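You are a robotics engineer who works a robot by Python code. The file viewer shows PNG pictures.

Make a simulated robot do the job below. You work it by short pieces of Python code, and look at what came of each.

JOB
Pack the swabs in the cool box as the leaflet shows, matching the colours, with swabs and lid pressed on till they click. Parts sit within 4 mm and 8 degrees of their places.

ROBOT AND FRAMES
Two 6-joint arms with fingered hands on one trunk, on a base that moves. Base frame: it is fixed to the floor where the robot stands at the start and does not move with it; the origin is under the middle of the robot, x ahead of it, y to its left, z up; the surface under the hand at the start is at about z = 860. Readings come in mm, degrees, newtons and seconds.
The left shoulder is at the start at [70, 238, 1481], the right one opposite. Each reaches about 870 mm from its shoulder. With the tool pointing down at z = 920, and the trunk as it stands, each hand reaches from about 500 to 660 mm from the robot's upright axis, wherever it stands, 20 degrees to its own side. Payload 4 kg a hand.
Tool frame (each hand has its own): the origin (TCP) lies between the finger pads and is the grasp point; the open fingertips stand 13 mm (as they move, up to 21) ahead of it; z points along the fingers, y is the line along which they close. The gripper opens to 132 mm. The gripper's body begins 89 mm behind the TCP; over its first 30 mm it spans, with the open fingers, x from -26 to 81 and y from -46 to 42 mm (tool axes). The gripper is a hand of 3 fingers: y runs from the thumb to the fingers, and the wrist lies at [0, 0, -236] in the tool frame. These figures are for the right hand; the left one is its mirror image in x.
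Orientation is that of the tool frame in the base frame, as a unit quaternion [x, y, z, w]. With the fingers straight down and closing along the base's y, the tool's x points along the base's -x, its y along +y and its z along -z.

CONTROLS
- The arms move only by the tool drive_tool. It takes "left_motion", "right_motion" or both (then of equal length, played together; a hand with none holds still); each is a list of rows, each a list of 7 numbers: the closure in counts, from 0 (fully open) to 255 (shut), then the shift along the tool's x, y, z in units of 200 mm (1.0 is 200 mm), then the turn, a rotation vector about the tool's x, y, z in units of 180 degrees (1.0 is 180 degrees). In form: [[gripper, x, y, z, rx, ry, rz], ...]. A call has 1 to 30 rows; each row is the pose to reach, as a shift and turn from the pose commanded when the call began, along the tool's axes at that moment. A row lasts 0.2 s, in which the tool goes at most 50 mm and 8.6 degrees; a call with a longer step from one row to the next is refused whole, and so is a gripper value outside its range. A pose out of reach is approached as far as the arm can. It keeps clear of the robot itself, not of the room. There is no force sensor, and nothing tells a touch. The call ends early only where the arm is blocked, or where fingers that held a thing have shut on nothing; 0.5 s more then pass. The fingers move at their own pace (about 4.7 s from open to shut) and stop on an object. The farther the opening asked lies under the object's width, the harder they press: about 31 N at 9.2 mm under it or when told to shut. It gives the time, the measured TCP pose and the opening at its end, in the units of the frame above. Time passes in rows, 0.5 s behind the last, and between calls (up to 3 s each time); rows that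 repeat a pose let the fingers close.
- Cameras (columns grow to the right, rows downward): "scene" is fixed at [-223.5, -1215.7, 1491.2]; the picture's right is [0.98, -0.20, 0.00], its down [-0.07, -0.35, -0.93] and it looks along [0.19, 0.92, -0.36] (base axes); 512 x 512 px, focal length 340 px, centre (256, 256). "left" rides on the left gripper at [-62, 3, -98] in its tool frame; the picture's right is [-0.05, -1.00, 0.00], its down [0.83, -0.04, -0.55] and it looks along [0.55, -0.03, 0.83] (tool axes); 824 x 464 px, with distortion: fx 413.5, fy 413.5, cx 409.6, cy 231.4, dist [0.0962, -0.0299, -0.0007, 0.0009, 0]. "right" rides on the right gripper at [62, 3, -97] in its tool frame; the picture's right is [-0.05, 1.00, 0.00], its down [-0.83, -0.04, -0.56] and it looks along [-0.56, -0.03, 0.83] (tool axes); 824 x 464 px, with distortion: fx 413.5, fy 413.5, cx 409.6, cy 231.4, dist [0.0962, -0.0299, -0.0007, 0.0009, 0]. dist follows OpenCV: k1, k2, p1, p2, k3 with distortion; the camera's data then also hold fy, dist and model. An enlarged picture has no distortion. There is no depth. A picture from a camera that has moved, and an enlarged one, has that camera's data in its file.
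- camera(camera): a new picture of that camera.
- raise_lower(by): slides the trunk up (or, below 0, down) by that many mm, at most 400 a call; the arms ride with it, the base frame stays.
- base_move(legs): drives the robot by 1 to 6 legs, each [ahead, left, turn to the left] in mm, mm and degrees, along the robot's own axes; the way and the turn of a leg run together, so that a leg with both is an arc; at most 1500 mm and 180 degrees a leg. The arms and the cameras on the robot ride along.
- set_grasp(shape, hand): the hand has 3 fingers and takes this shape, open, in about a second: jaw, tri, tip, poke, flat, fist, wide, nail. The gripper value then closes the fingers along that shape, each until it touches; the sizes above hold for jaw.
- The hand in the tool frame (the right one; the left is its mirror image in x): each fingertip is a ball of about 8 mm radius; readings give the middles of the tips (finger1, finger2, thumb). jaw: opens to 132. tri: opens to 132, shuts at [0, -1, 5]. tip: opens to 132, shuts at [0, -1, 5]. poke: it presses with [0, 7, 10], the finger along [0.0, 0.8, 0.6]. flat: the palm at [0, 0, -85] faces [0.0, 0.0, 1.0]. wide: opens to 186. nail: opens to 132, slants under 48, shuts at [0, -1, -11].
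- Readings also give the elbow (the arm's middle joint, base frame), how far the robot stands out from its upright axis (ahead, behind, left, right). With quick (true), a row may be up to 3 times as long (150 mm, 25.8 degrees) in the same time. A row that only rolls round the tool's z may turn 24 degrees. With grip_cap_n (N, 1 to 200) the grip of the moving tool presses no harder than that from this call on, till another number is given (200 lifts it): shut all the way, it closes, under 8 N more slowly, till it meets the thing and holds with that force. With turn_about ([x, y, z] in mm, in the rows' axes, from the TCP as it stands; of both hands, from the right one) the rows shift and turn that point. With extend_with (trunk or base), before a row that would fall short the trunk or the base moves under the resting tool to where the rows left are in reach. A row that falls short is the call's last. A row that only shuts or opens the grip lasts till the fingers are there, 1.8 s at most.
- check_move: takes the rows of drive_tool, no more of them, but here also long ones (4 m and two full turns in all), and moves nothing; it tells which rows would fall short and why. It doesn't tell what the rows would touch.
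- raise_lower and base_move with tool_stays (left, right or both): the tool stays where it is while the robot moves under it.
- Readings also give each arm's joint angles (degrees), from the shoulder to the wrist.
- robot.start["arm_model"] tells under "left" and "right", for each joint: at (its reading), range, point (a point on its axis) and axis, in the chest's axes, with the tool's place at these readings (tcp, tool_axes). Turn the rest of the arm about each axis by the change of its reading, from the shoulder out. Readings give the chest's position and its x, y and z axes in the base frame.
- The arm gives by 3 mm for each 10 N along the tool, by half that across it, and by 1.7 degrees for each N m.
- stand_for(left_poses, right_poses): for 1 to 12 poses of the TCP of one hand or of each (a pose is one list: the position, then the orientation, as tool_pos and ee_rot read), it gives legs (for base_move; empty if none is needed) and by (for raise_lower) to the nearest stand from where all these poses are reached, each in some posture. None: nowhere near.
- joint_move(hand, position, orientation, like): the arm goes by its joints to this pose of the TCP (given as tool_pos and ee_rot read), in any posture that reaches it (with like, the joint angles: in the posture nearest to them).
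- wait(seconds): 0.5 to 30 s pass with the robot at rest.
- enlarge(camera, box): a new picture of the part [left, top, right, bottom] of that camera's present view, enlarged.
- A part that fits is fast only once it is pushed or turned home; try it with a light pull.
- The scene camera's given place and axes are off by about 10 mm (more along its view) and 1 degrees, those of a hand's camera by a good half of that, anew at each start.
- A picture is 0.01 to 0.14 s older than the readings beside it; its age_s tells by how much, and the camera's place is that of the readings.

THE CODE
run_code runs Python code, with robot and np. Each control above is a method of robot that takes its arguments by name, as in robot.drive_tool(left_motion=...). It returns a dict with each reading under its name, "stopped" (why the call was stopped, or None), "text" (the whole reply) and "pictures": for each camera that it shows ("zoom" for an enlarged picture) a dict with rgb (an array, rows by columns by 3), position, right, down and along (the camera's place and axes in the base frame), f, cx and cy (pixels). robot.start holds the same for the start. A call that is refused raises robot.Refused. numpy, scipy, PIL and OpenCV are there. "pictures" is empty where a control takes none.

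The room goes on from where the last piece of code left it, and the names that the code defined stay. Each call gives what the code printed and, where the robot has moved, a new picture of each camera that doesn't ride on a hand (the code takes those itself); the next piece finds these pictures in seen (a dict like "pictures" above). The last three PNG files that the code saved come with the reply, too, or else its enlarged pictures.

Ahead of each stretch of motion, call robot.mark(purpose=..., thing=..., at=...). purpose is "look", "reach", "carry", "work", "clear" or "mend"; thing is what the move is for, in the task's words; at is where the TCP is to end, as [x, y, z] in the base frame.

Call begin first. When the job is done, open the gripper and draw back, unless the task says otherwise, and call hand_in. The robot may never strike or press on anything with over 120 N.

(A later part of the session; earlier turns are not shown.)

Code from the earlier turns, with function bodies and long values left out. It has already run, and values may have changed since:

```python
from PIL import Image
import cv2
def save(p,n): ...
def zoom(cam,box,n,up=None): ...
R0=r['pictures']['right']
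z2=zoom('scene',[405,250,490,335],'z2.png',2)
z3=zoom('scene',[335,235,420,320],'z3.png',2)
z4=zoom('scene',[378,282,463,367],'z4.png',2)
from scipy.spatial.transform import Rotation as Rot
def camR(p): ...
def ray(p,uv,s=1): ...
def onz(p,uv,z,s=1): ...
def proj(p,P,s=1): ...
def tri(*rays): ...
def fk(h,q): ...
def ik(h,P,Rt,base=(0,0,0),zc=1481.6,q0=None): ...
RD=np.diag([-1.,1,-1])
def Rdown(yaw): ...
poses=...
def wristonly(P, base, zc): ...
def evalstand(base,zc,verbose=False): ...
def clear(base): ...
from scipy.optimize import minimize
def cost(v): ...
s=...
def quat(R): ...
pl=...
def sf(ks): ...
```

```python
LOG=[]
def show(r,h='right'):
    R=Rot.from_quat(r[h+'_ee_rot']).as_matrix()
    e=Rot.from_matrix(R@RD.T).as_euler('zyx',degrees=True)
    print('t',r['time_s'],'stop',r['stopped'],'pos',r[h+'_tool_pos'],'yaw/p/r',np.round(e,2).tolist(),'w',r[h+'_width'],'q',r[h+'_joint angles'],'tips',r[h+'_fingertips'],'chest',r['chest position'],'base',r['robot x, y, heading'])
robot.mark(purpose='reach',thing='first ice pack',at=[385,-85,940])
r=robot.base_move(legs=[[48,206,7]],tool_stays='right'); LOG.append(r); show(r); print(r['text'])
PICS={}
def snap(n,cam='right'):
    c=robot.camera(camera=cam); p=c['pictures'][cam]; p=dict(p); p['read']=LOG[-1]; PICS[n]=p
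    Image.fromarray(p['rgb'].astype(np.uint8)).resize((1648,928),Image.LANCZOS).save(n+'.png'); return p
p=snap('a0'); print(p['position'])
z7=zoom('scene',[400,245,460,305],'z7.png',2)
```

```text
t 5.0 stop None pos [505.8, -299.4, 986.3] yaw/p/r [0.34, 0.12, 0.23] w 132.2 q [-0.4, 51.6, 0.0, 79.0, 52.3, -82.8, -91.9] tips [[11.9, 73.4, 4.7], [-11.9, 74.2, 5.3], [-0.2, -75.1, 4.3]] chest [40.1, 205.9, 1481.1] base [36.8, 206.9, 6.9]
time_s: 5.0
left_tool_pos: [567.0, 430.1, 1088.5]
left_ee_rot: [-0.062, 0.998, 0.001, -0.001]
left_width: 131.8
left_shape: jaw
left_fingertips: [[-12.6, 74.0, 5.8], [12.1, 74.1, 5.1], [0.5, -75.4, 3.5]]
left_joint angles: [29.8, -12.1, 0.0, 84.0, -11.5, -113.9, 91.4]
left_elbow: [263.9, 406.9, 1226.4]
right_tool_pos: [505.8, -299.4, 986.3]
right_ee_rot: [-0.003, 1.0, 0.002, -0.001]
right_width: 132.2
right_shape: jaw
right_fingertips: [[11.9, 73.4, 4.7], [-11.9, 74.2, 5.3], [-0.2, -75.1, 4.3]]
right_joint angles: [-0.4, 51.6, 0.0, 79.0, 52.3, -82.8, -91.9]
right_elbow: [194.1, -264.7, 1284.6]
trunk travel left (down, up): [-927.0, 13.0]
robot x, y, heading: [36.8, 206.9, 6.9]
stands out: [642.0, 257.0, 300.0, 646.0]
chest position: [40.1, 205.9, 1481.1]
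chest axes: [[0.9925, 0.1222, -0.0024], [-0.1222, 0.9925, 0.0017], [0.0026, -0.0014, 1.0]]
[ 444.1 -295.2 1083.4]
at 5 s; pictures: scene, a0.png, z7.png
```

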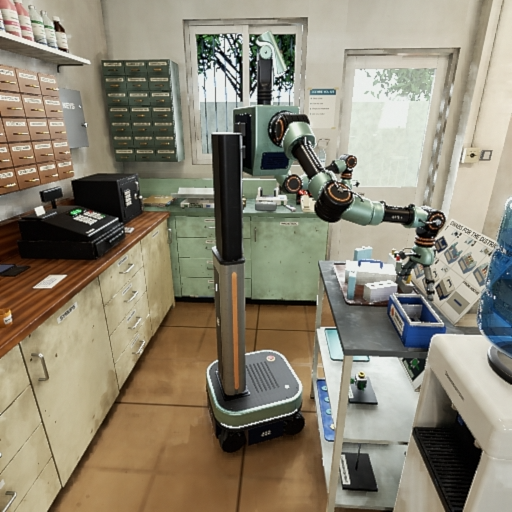

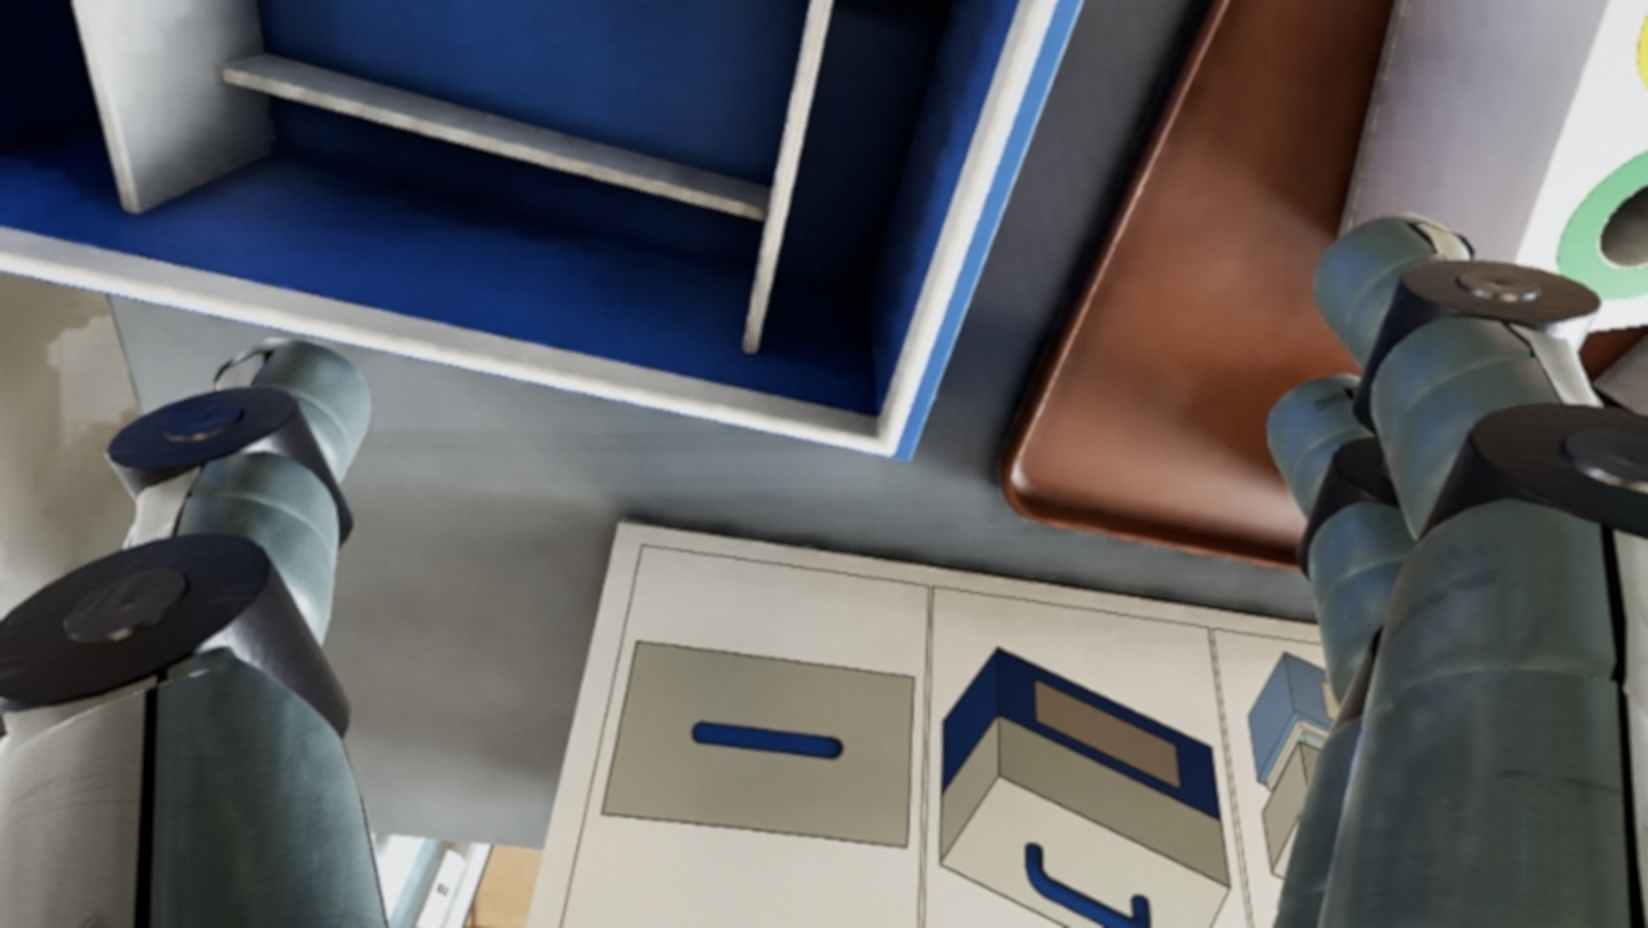

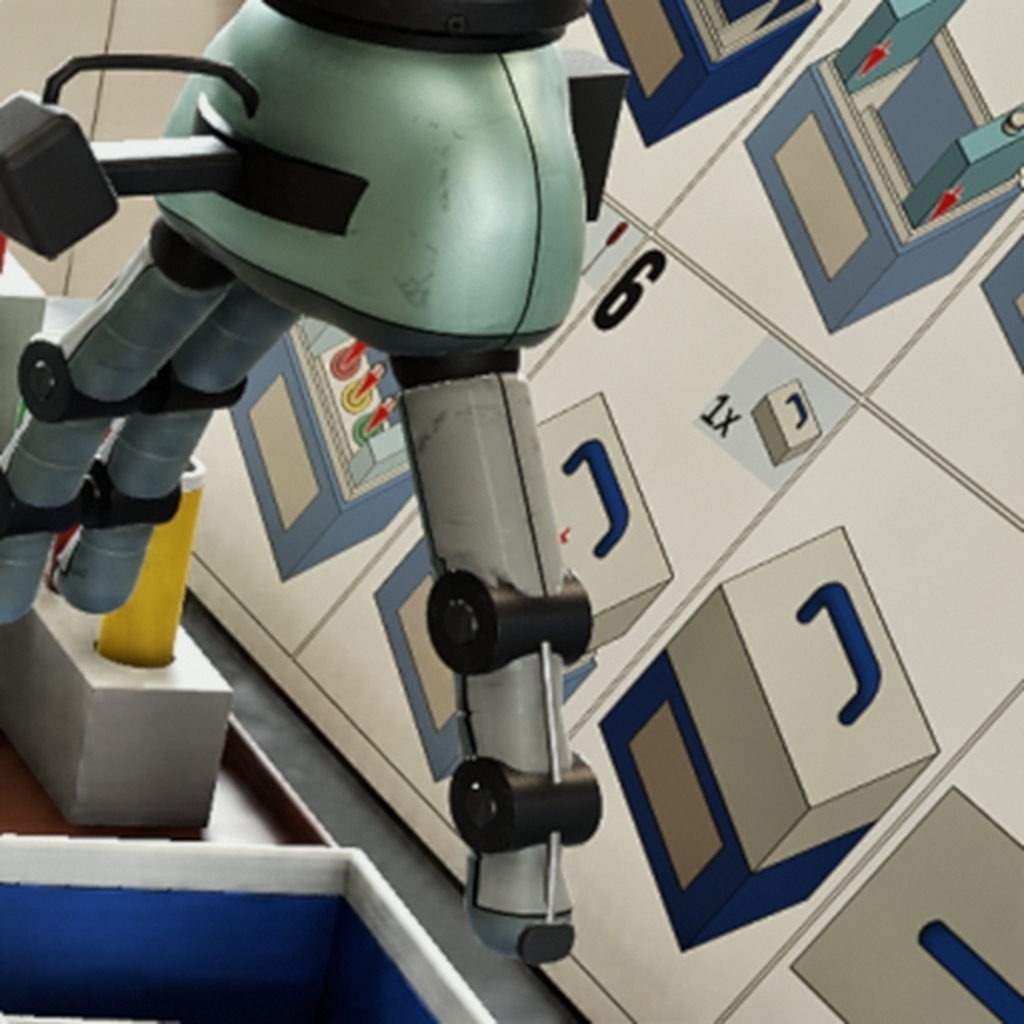

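```python
from scipy.spatial.transform import Slerp
CMD={'P':np.array([505.9,-299.0,986.3]),'R':Rdown(0.15),'g':0}
def cnt(w): return float(np.clip((132-w)/132*255,0,255))
def asR(o): return Rdown(o) if np.isscalar(o) else np.array(o)
def rows_of(seq):
    out=[]
    for P,R,g in seq:
        d=CMD['R'].T@(np.array(P)-CMD['P'])/200; rv=Rot.from_matrix(CMD['R'].T@R).as_rotvec()/np.pi
        out.append([float(g)]+d.tolist()+rv.tolist())
    return out
def plan(wps,step=38,ang=8,rad=25,ease=True,nmin=1):
    """wps: list of (P,orient,width or None[,step]); corner-rounded path"""
    Ps=[CMD['P']]+[np.array(w[0],float) for w in wps]; Rs=[CMD['R']]+[asR(w[1]) for w in wps]
    gs=[CMD['g']]
    for w in wps: gs.append(gs[-1] if w[2] is None else cnt(w[2]))
    steps=[w[3] if len(w)>3 else step for w in wps]
    n=len(wps); N=200; u=np.linspace(0,n,n*N+1)
    P=np.array([np.interp(u,range(n+1),[p[k] for p in Ps]) for k in range(3)]).T
    for i in range(1,n):
        la=np.linalg.norm(Ps[i]-Ps[i-1]); lb=np.linalg.norm(Ps[i+1]-Ps[i])
        if la<1 or lb<1: continue
        ia=int(round(min(0.5,rad/la)*N)); ib=int(round(min(0.5,rad/lb)*N))
        if ia<1 or ib<1: continue
        A=Ps[i]+(Ps[i-1]-Ps[i])*ia/N; B=Ps[i]+(Ps[i+1]-Ps[i])*ib/N
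        t=np.r_[np.linspace(0,.5,ia+1),np.linspace(.5,1,ib+1)[1:]][:,None]
        P[i*N-ia:i*N+ib+1]=(1-t)**2*A+2*t*(1-t)*Ps[i]+t**2*B
    sl=Slerp(range(n+1),Rot.from_matrix(np.array(Rs))); RR=sl(u)
    da=np.degrees((RR[:-1].inv()*RR[1:]).magnitude()); dp=np.linalg.norm(np.diff(P,axis=0),axis=1)
    st=np.repeat(steps,N); T=np.r_[0,np.cumsum(np.maximum(np.maximum(dp/st,da/ang),1e-6))]
    if ease and T[-1]>2:
        m=max(nmin,int(np.ceil(T[-1]+0.9))); w=np.ones(m); w[0]=0.6; w[-1]=0.5
    else:
        m=max(nmin,int(np.ceil(T[-1]))); w=np.ones(m)
    tt=np.cumsum(w)/w.sum()*T[-1]; uu=np.minimum(np.interp(tt,T,u),n); uu[-1]=n
    return [(np.array([np.interp(x,u,P[:,k]) for k in range(3)]),sl(x).as_matrix(),gs[min(n,int(np.ceil(x-1e-9)))]) for x in uu]
def run(seq,check=True,**kw):
    rows=rows_of(seq)
    r=robot.drive_tool(right_motion=rows,**kw)
    CMD['P'],CMD['R'],CMD['g']=np.array(seq[-1][0]),seq[-1][1],seq[-1][2]
    r=dict(r); r['cmd']=(CMD['P'].copy(),CMD['R'].copy()); LOG.append(r); show(r)
    print('  rows',len(rows),'cmd',CMD['P'],'read-cmd',np.array(r['right_tool_pos'])-CMD['P'])
    extra=[l for l in r['text'].split('\n') if l.split(':')[0] not in r]
    if extra: print('  EXTRA',extra)
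    if r['stopped']: raise RuntimeError('stopped: '+str(r['stopped']))
    return r
def chk(seq):
    c=robot.check_move(right_motion=rows_of(seq)); print('CHECK',c['text']); return c
seq=plan([([492,-288,1050],-55,None),([452,-215,1055],-104,None),([390,-85,1015],-120,None),([385,-85,940],-120,None)])
print(len(seq)); chk(seq)
robot.mark(purpose='reach',thing='first ice pack',at=[385,-85,940])
r=run(plan([([492,-288,1050],-55,None)])); snap('a1')
z7=zoom('scene',[400,235,470,305],'z7.png',2)
```

```text
20
CHECK every row is in reach
right fingertips at the last pose, as now bent (base frame): [[453.0, -110.0, 937.0], [441.0, -131.0, 937.0], [318.0, -46.0, 938.0]]
t 7.5 stop None pos [490.2, -287.9, 1050.2] yaw/p/r [-54.77, 0.1, 0.05] w 132.2 q [-9.8, 66.3, 0.0, 92.5, 65.9, -81.2, -26.0] tips [[11.9, 73.4, 4.7], [-11.9, 74.2, 5.3], [-0.2, -75.1, 4.3]] chest [39.9, 206.2, 1481.1] base [36.8, 206.8, 6.9]
  rows 8 cmd [ 492. -288. 1050.] read-cmd [-1.8  0.1  0.2]
at 8 s; pictures: scene, a1.png, z7.png
```

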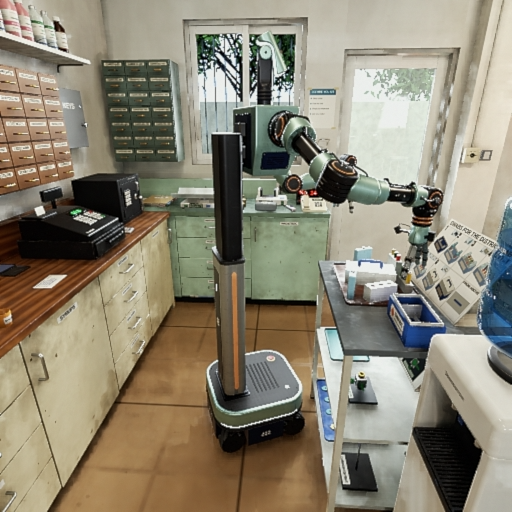

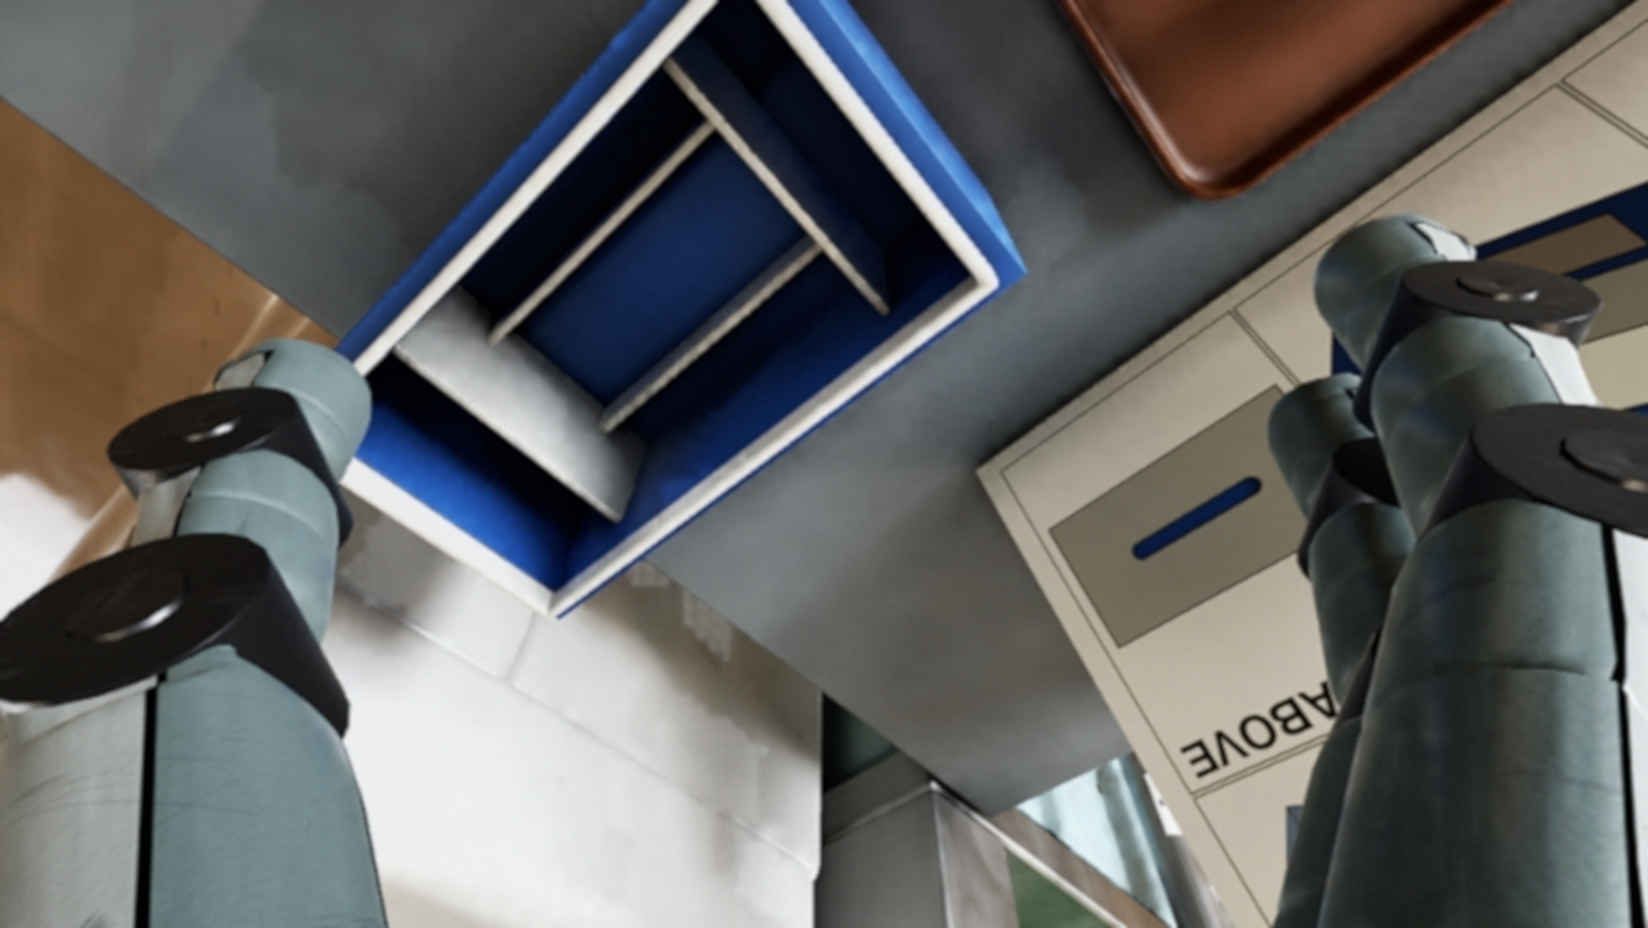

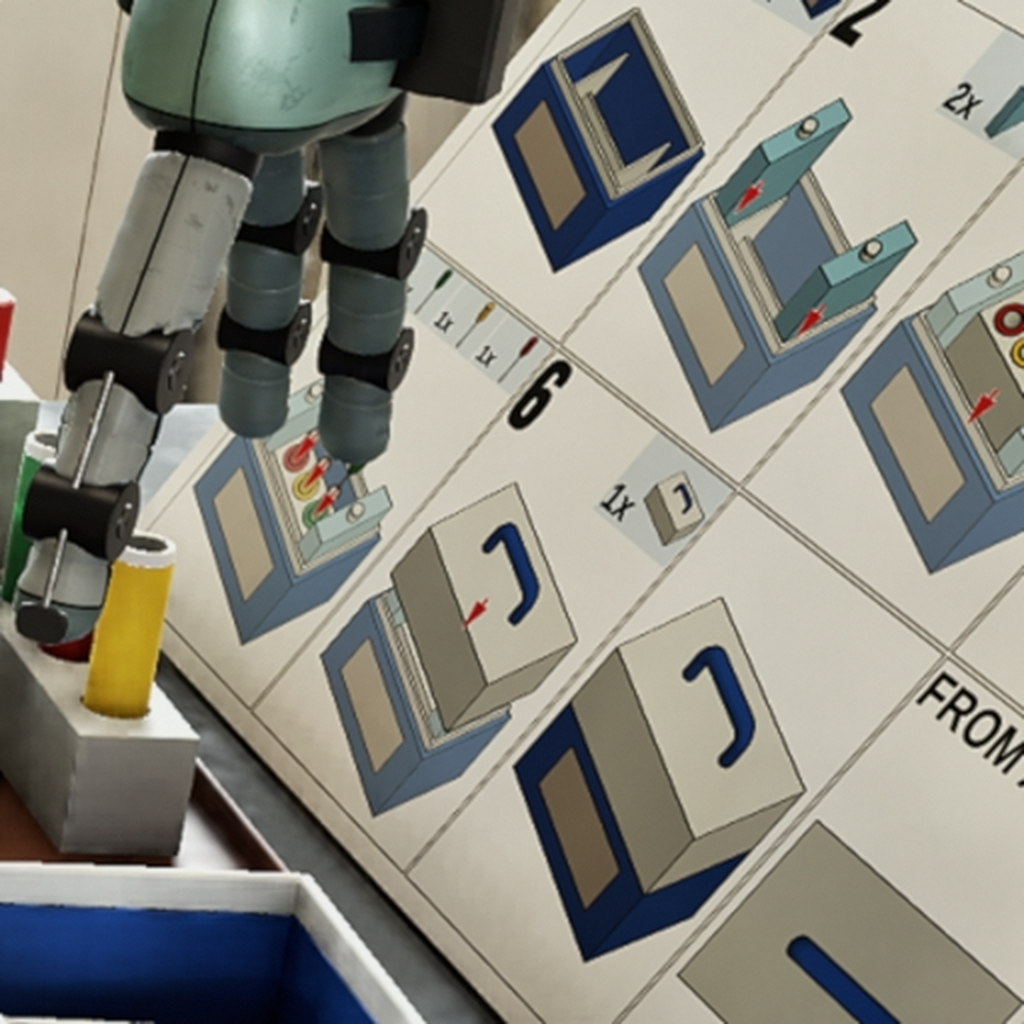

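```python
def mosaic(n,S=3,cam='right',box=(0,0,824,464),tile=None):
    """sharp undistorted picture of the whole view, S times, made from enlargements"""
    base=PICS[n]; W,H=824*S,464*S; out=np.zeros((H,W,3),np.uint8); f=base['f']*S; cx=(base['cx']+0.0)*S; cy=(base['cy']+0.0)*S
    tw,th=int(824/S)+12,int(464/S)+8; tiles=[]
    for i in range(S):
        for j in range(S):
            x0=min(max(0,int(i*824/S)-6),824-tw); y0=min(max(0,int(j*464/S)-4),464-th)
            p=robot.enlarge(camera=cam,box=[x0,y0,x0+tw,y0+th])['pictures']['zoom']; tiles.append(p)
            Kt=np.array([[p['f'],0,p['cx']],[0,p['f'],p['cy']],[0,0,1]]); Ko=np.array([[f,0,cx],[0,f,cy],[0,0,1]])
            Hm=Ko@camR(base).T@camR(p)@np.linalg.inv(Kt)
            Th=np.array([[1,0,.5],[0,1,.5],[0,0,1]]); Hm=np.linalg.inv(Th)@Hm@Th
            w=cv2.warpPerspective(p['rgb'].astype(np.uint8),Hm,(W,H),flags=cv2.INTER_CUBIC,borderMode=cv2.BORDER_REPLICATE)
            m=cv2.warpPerspective(np.ones(p['rgb'].shape[:2],np.uint8),Hm,(W,H),flags=cv2.INTER_NEAREST)>0
            out[m]=w[m]
    q={k:base[k] for k in ('position','right','down','along','read')}; q.update(rgb=out,f=f,cx=cx,cy=cy); PICS[n+'m']=q
    return q,tiles
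q,tiles=mosaic('a1')
for t in tiles: print(t['rgb'].shape,t['f'],t['cx'],t['cy'],t['position'],t['along']*1000)
Image.fromarray(q['rgb']).resize((1648,928),Image.LANCZOS).save('a1m.png')
robot.mark(purpose='reach',thing='first ice pack',at=[385,-85,940])
r=run(plan([([455,-195,1055],-104,None)])); snap('a2'); q,_=mosaic('a2'); Image.fromarray(q['rgb']).resize((1648,928),Image.LANCZOS).save('a2.png')
z7=zoom('scene',[395,232,465,302],'z7.png',2)
```

```text
(460, 824, 3) 1197.0 1144.6 648.4 [ 458.6 -235.1 1147.3] [ 293.6 -468.5 -833.3]
(460, 824, 3) 1186.9 1142.6 230.7 [ 458.6 -235.1 1147.3] [ 293.6 -468.5 -833.3]
(460, 824, 3) 1197.0 1145.0 -193.5 [ 458.6 -235.1 1147.3] [ 293.6 -468.5 -833.3]
(460, 824, 3) 1207.3 408.3 658.6 [ 458.6 -235.1 1147.3] [ 293.6 -468.5 -833.3]
(460, 824, 3) 1178.2 408.4 230.9 [ 458.6 -235.1 1147.3] [ 293.6 -468.5 -833.3]
(460, 824, 3) 1207.0 408.5 -202.9 [ 458.6 -235.1 1147.3] [ 293.6 -468.5 -833.3]
(460, 824, 3) 1197.5 -330.8 647.8 [ 458.6 -235.1 1147.3] [ 293.6 -468.5 -833.3]
(460, 824, 3) 1188.7 -329.7 230.9 [ 458.6 -235.1 1147.3] [ 293.6 -468.5 -833.3]
(460, 824, 3) 1197.5 -331.3 -192.9 [ 458.6 -235.1 1147.3] [ 293.6 -468.5 -833.3]
t 9.5 stop None pos [453.7, -193.1, 1057.3] yaw/p/r [-103.65, 0.32, 0.04] w 132.2 q [-16.1, 65.2, 0.0, 111.8, 61.3, -84.1, 40.5] tips [[11.9, 73.4, 4.7], [-11.9, 74.2, 5.3], [-0.2, -75.1, 4.3]] chest [40.2, 205.9, 1480.6] base [36.8, 206.8, 6.9]
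  rows 8 cmd [ 455. -195. 1055.] read-cmd [-1.3  1.9  2.3]
at 10 s; pictures: scene, a1m.png, a2.png, z7.png
```

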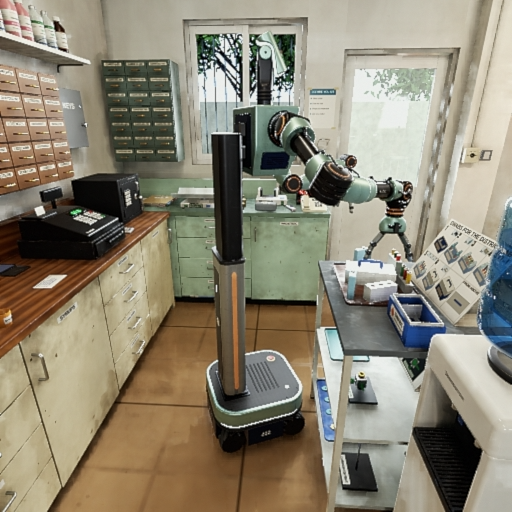

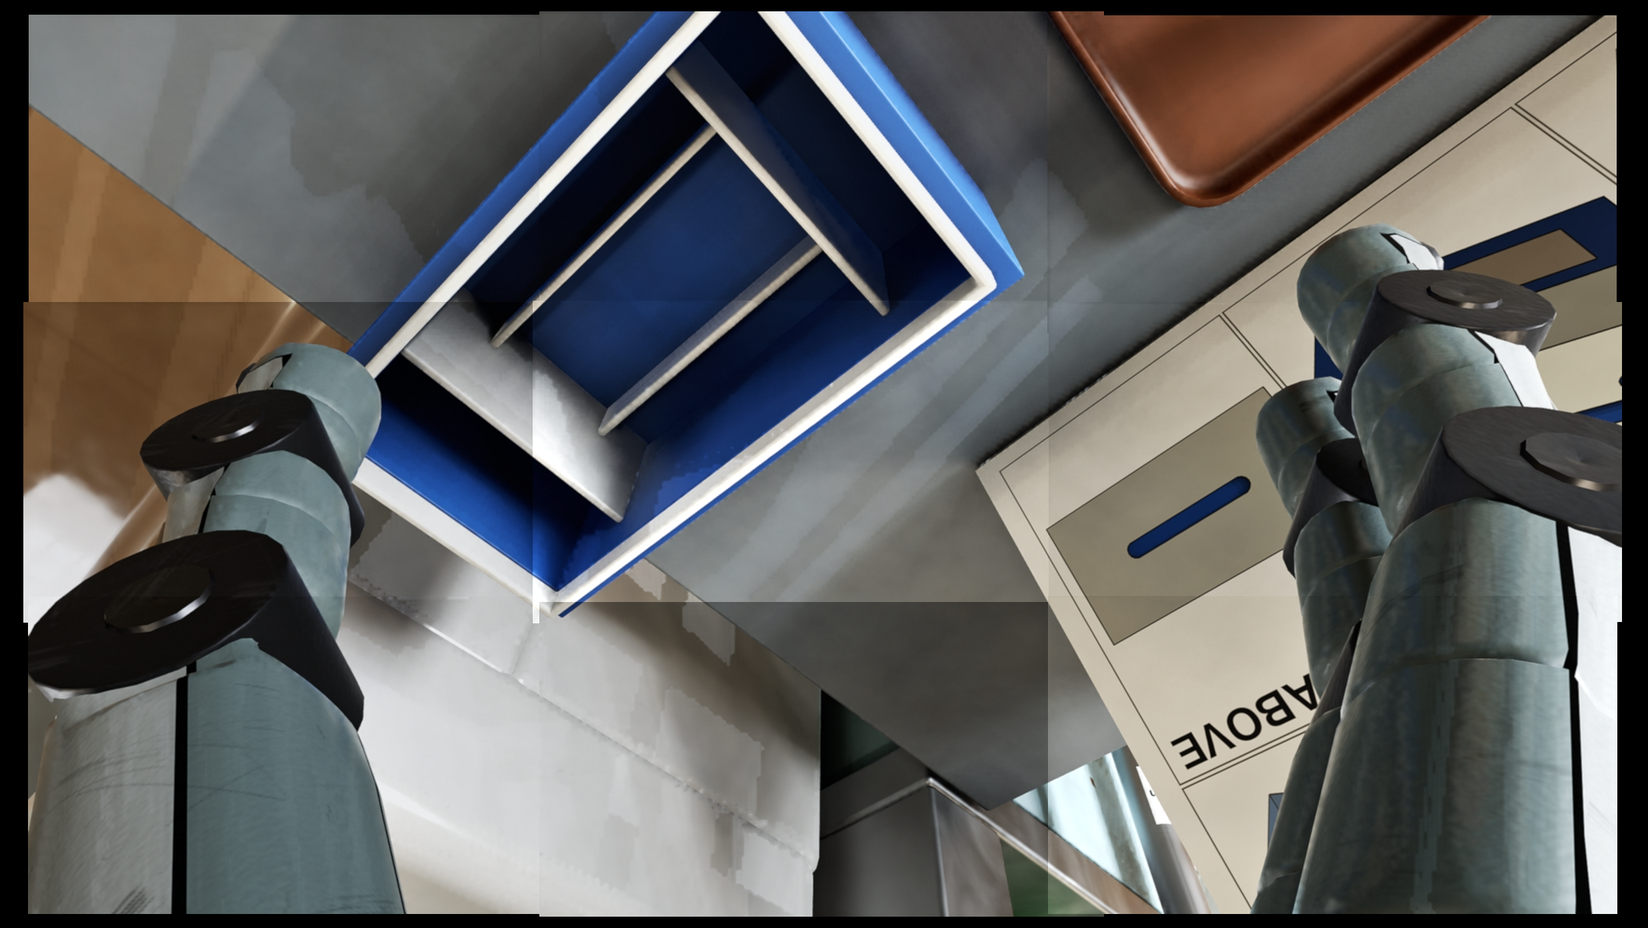

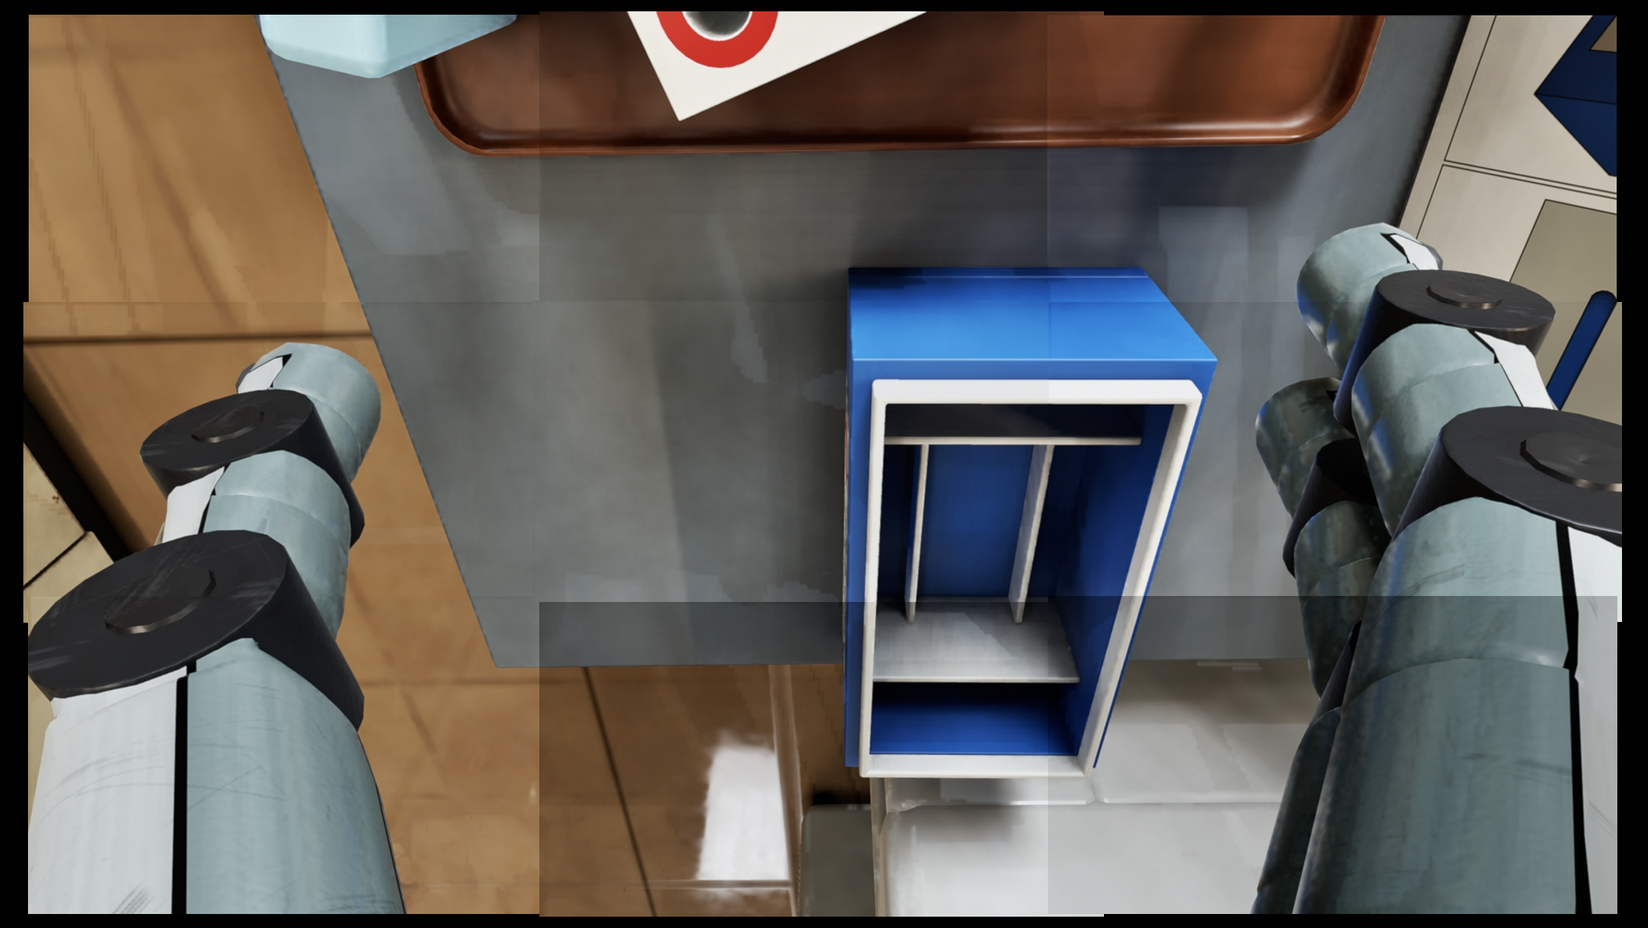

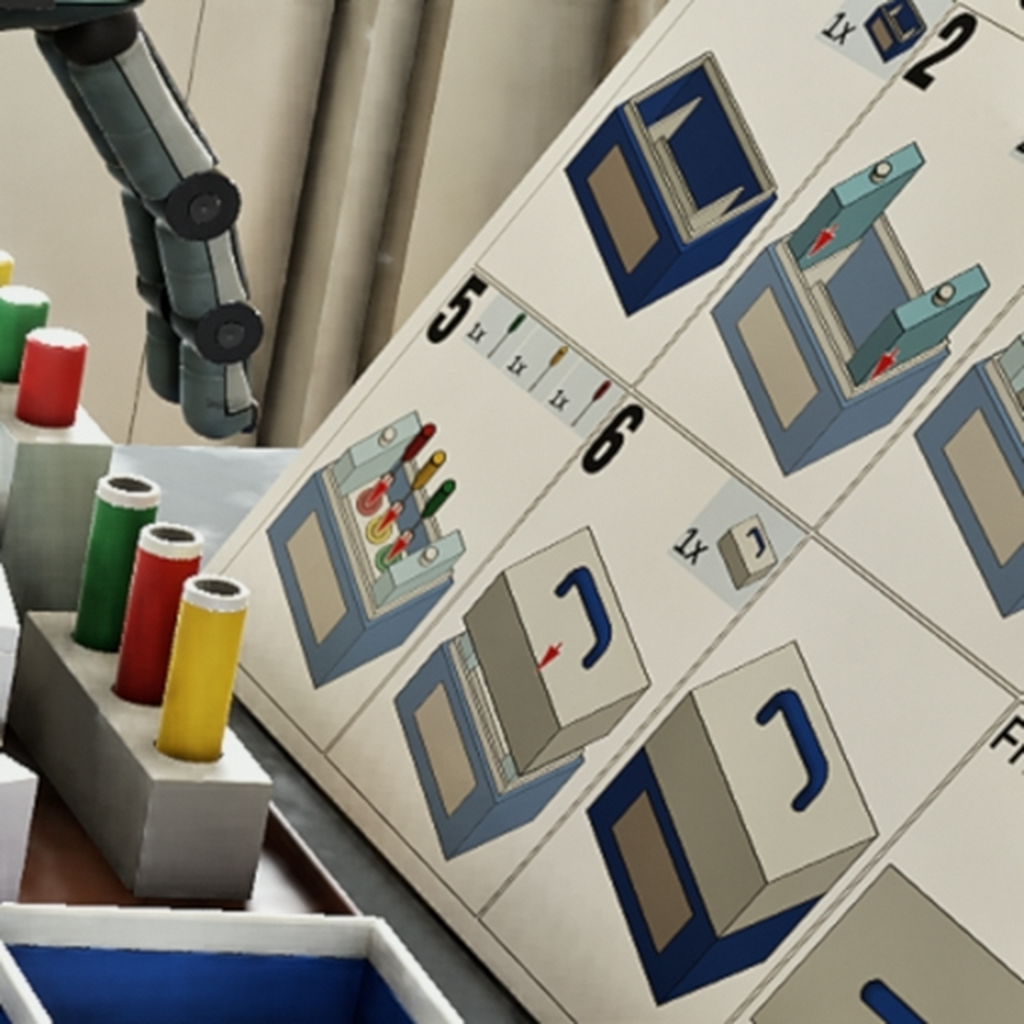

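```python
SZ={}
SZ['tubes']=zoom('scene',[378,240,428,300],'s_tubes.png',2)
SZ['box']=z4; SZ['parts']=z3
def look(n):
    snap(n); q,_=mosaic(n); Image.fromarray(q['rgb']).resize((1648,928),Image.LANCZOS).save(n+'.png'); return q
A2=PICS['a2m']; k=2/3
print([onz(A2,q,952,k) for q in [(268,48),(378,76)]])
robot.mark(purpose='reach',thing='first ice pack',at=[385,-85,940])
r=run(plan([([384,-88,1005],-120,70)],step=30)); A3=look('a3')
```

```text
[array([ 347.6, -122.3,  952. ]), array([ 367.8, -134.3,  952. ])]
t 11.3 stop None pos [382.0, -87.4, 1007.7] yaw/p/r [-119.74, -0.04, 0.16] w 69.5 q [-22.0, 36.5, 0.0, 125.2, 33.8, -96.9, 56.9] tips [[12.1, 41.7, 5.5], [-12.1, 41.7, 4.5], [0.3, -44.8, 3.5]] chest [40.2, 206.1, 1480.6] base [36.8, 206.8, 6.9]
  rows 6 cmd [ 384.  -88. 1005.] read-cmd [-2.   0.6  2.7]
at 11 s; pictures: scene, s_tubes.png, a3.png
```

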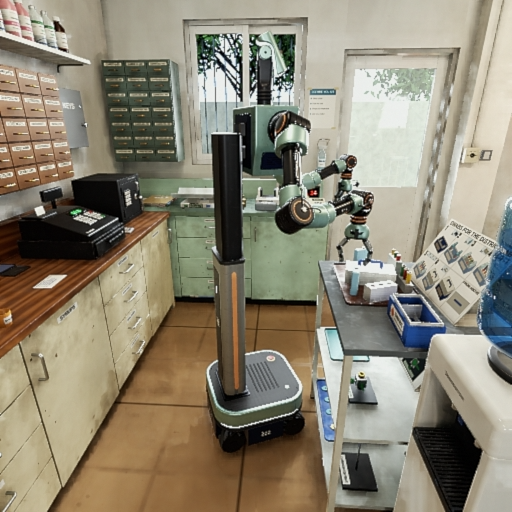

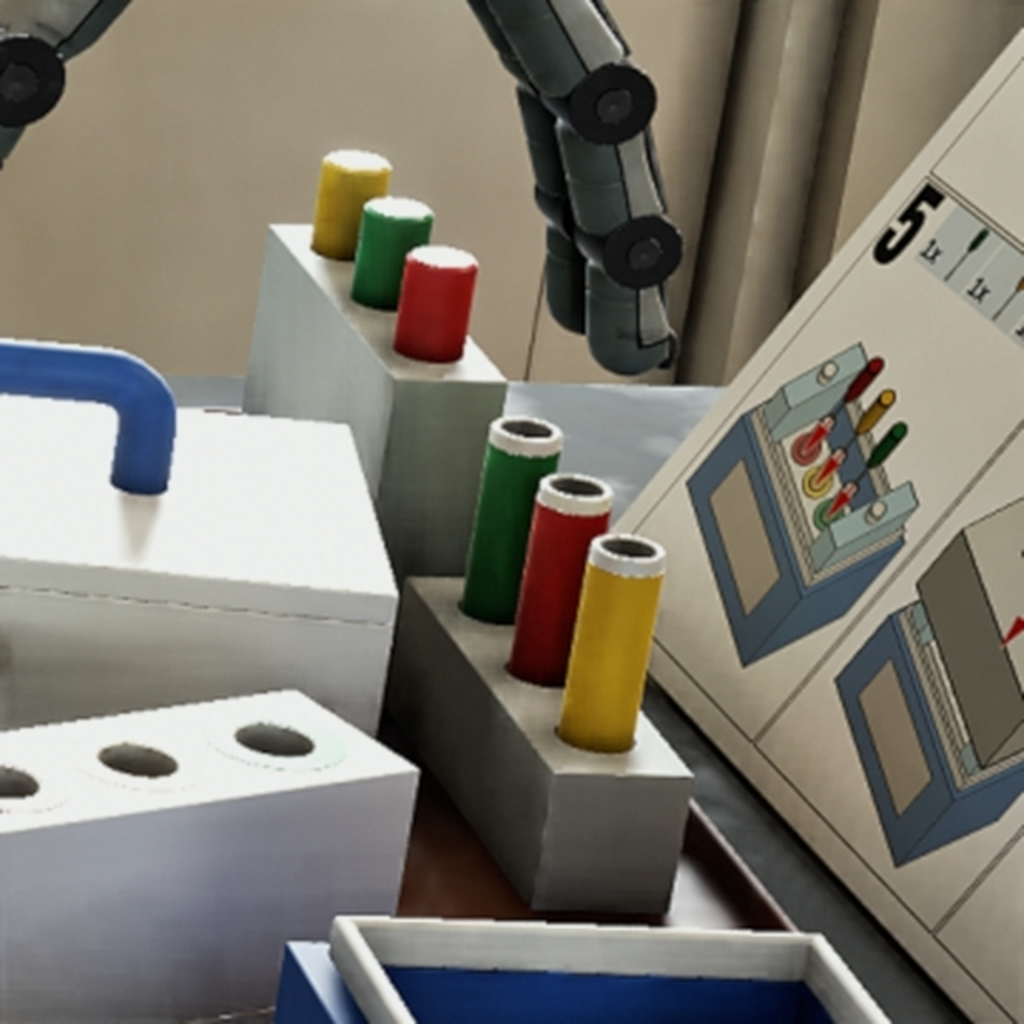

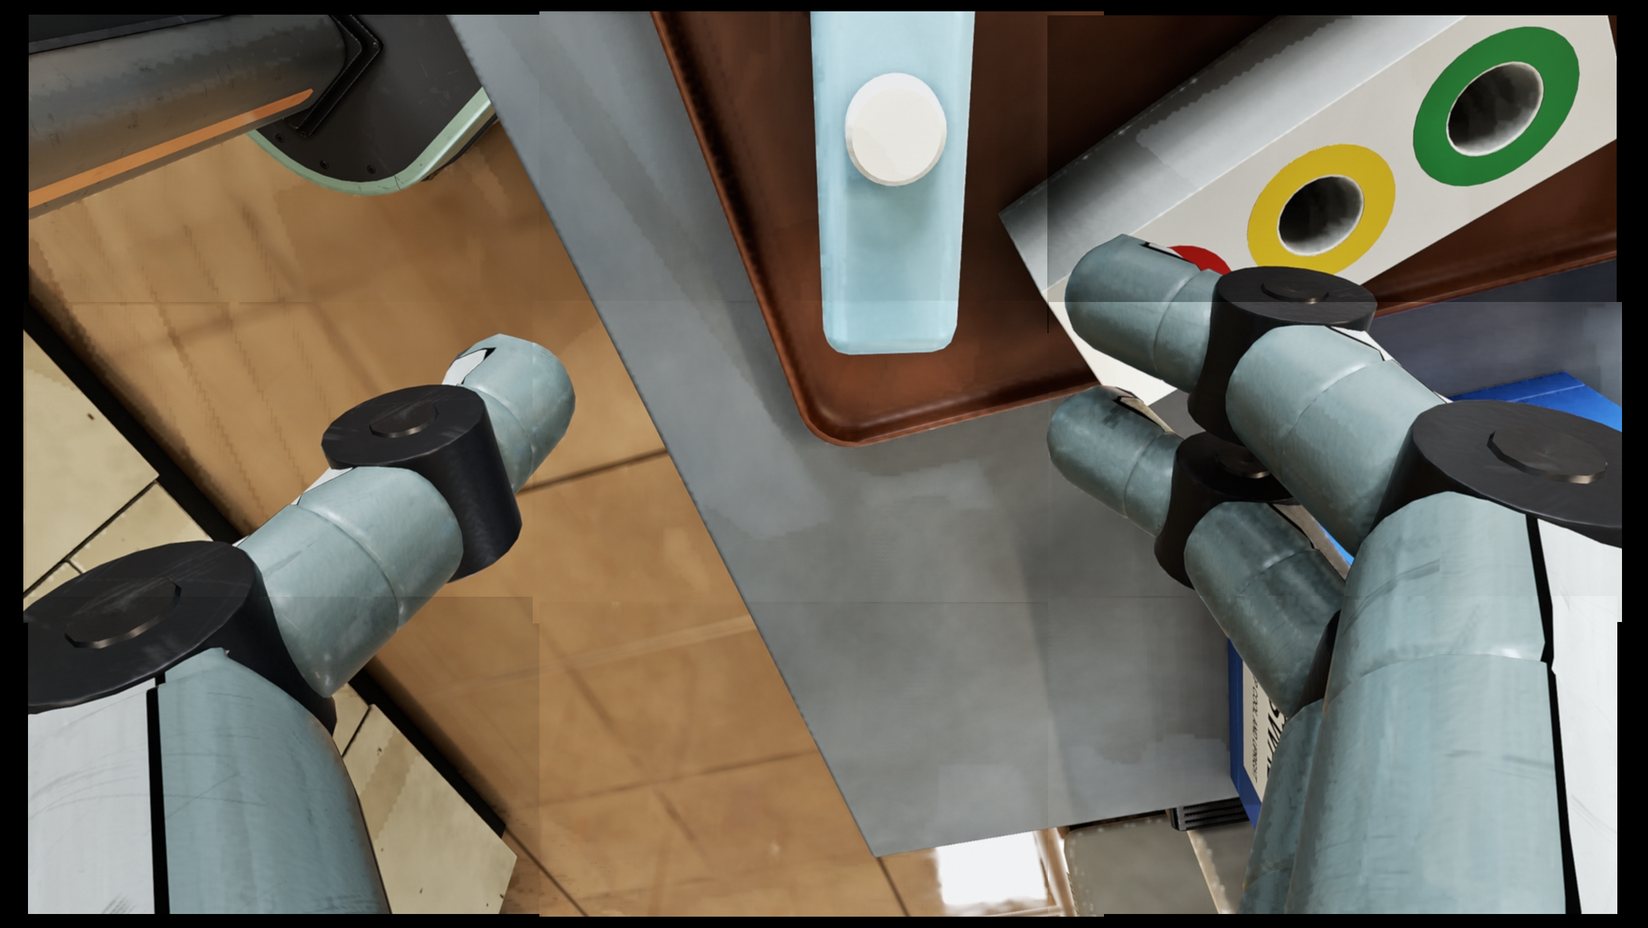

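```python
PICS['R0']=dict(R0); PICS['R0']['read']=robot.start
def toolpose(rd): return np.array(rd['right_tool_pos'],float),Rot.from_quat(rd['right_ee_rot']).as_matrix()
for n in ['R0','a0','a1','a2','a3']:
    p=PICS[n]; P,R=toolpose(p['read']); 
    print(n,R.T@(p['position']-P), np.round(np.degrees(Rot.from_matrix(R.T@camR(p)).as_rotvec()),2).tolist())
def crops(items,name,half=24,mag=6,cols=6):
    ims=[]
    for (p,uv,s,lab) in items:
        u,v=uv[0]/s,uv[1]/s; sc=mag*s
        M=np.array([[sc,0,half*mag-0.5-sc*(u-0.5)],[0,sc,half*mag-0.5-sc*(v-0.5)]])
        im=cv2.warpAffine(p['rgb'].astype(np.uint8),M,(2*half*mag,2*half*mag),flags=cv2.INTER_CUBIC)
        c=half*mag
        for a,b in [((c-25,c),(c-6,c)),((c+6,c),(c+25,c)),((c,c-25),(c,c-6)),((c,c+6),(c,c+25))]: cv2.line(im,a,b,(255,0,0),1)
        cv2.putText(im,lab,(3,14),0,0.5,(255,0,255),1); ims.append(im)
    while len(ims)%cols: ims.append(np.zeros_like(ims[0]))
    Image.fromarray(np.vstack([np.hstack(ims[i:i+cols]) for i in range(0,len(ims),cols)])).save(name)
for n,p in [('sbox',z4),('sparts',z3),('stubes',SZ['tubes']),('sleaf',z2)]: PICS[n]=dict(p)
OB={'a0':(2,{'sh++':(908,461),'dL+':(750,351),'dR+':(131,211),'rib+R':(226,75),'lc':(620,521),'r1':(637,641),'r2':(914,677),'r3':(907,847),'r4':(602,813),'fc':(642,544),'pc':(999,647)}),
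'a1m':(2/3,{'sh++':(1024,273),'dL+':(886,313),'dR+':(620,519),'rib+R':(601,433),'rib-R':(495,345),'lc':(976,468),'fc':(1000,470),'r1':(1047,528),'r2':(1264,387),'r4':(1114,644),'sh+-':(561,617),'pc':(1604,197)}),
'a2m':(2/3,{'bo-+':(848,268),'bo++':(1141,268),'sh-+':(852,360),'sh++':(1217,359),'sh--':(845,766),'sh+-':(1097,767),'dL+':(1140,441),'dR+':(1079,680),'rib+R':(1017,621),'rib-R':(911,621),'tc':(496,667),'pc':(1534,94),'r2':(1546,199),'kt--':(680,121)}),
'a3m':(2/3,{'tc':(877,856),'bo++':(1565,372),'kb-+':(1000,214),'kt-+':(1041,293)}),
'sbox':(2,{'sh-+':(141,159),'sh--':(366,533),'sh+-':(826,555),'bo--':(320,786),'bo-+':(107,378),'dL+':(533,284),'rib+L':(446,384),'r3':(941,111),'r2':(825,236),'r1':(981,393),'fc':(913,488),'pc':(748,224)}),
'sparts':(2,{'kt-+':(357,592),'kt--':(438,652),'kt+-':(754,602),'kt++':(664,547),'kb-+':(338,758),'kb--':(415,815)})}
it=[(PICS[n],uv,s,n+' '+k) for n,(s,d) in OB.items() for k,uv in d.items()]
crops(it[:30],'c1.png',half=20); crops(it[30:],'c2.png',half=20)
```

```text
R0 [ 63.6   4.7 -97.5] [-25.95, -27.34, 89.97]
a0 [ 61.9   5.  -97. ] [-25.78, -27.26, 90.02]
a1 [ 61.5   4.6 -97. ] [-25.77, -27.3, 89.91]
a2 [ 63.1   4.4 -98.5] [-26.03, -27.35, 90.09]
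a3 [ 61.6   3.7 -97.4] [-25.95, -27.29, 89.92]
at 11 s; pictures: c1.png, c2.png
```

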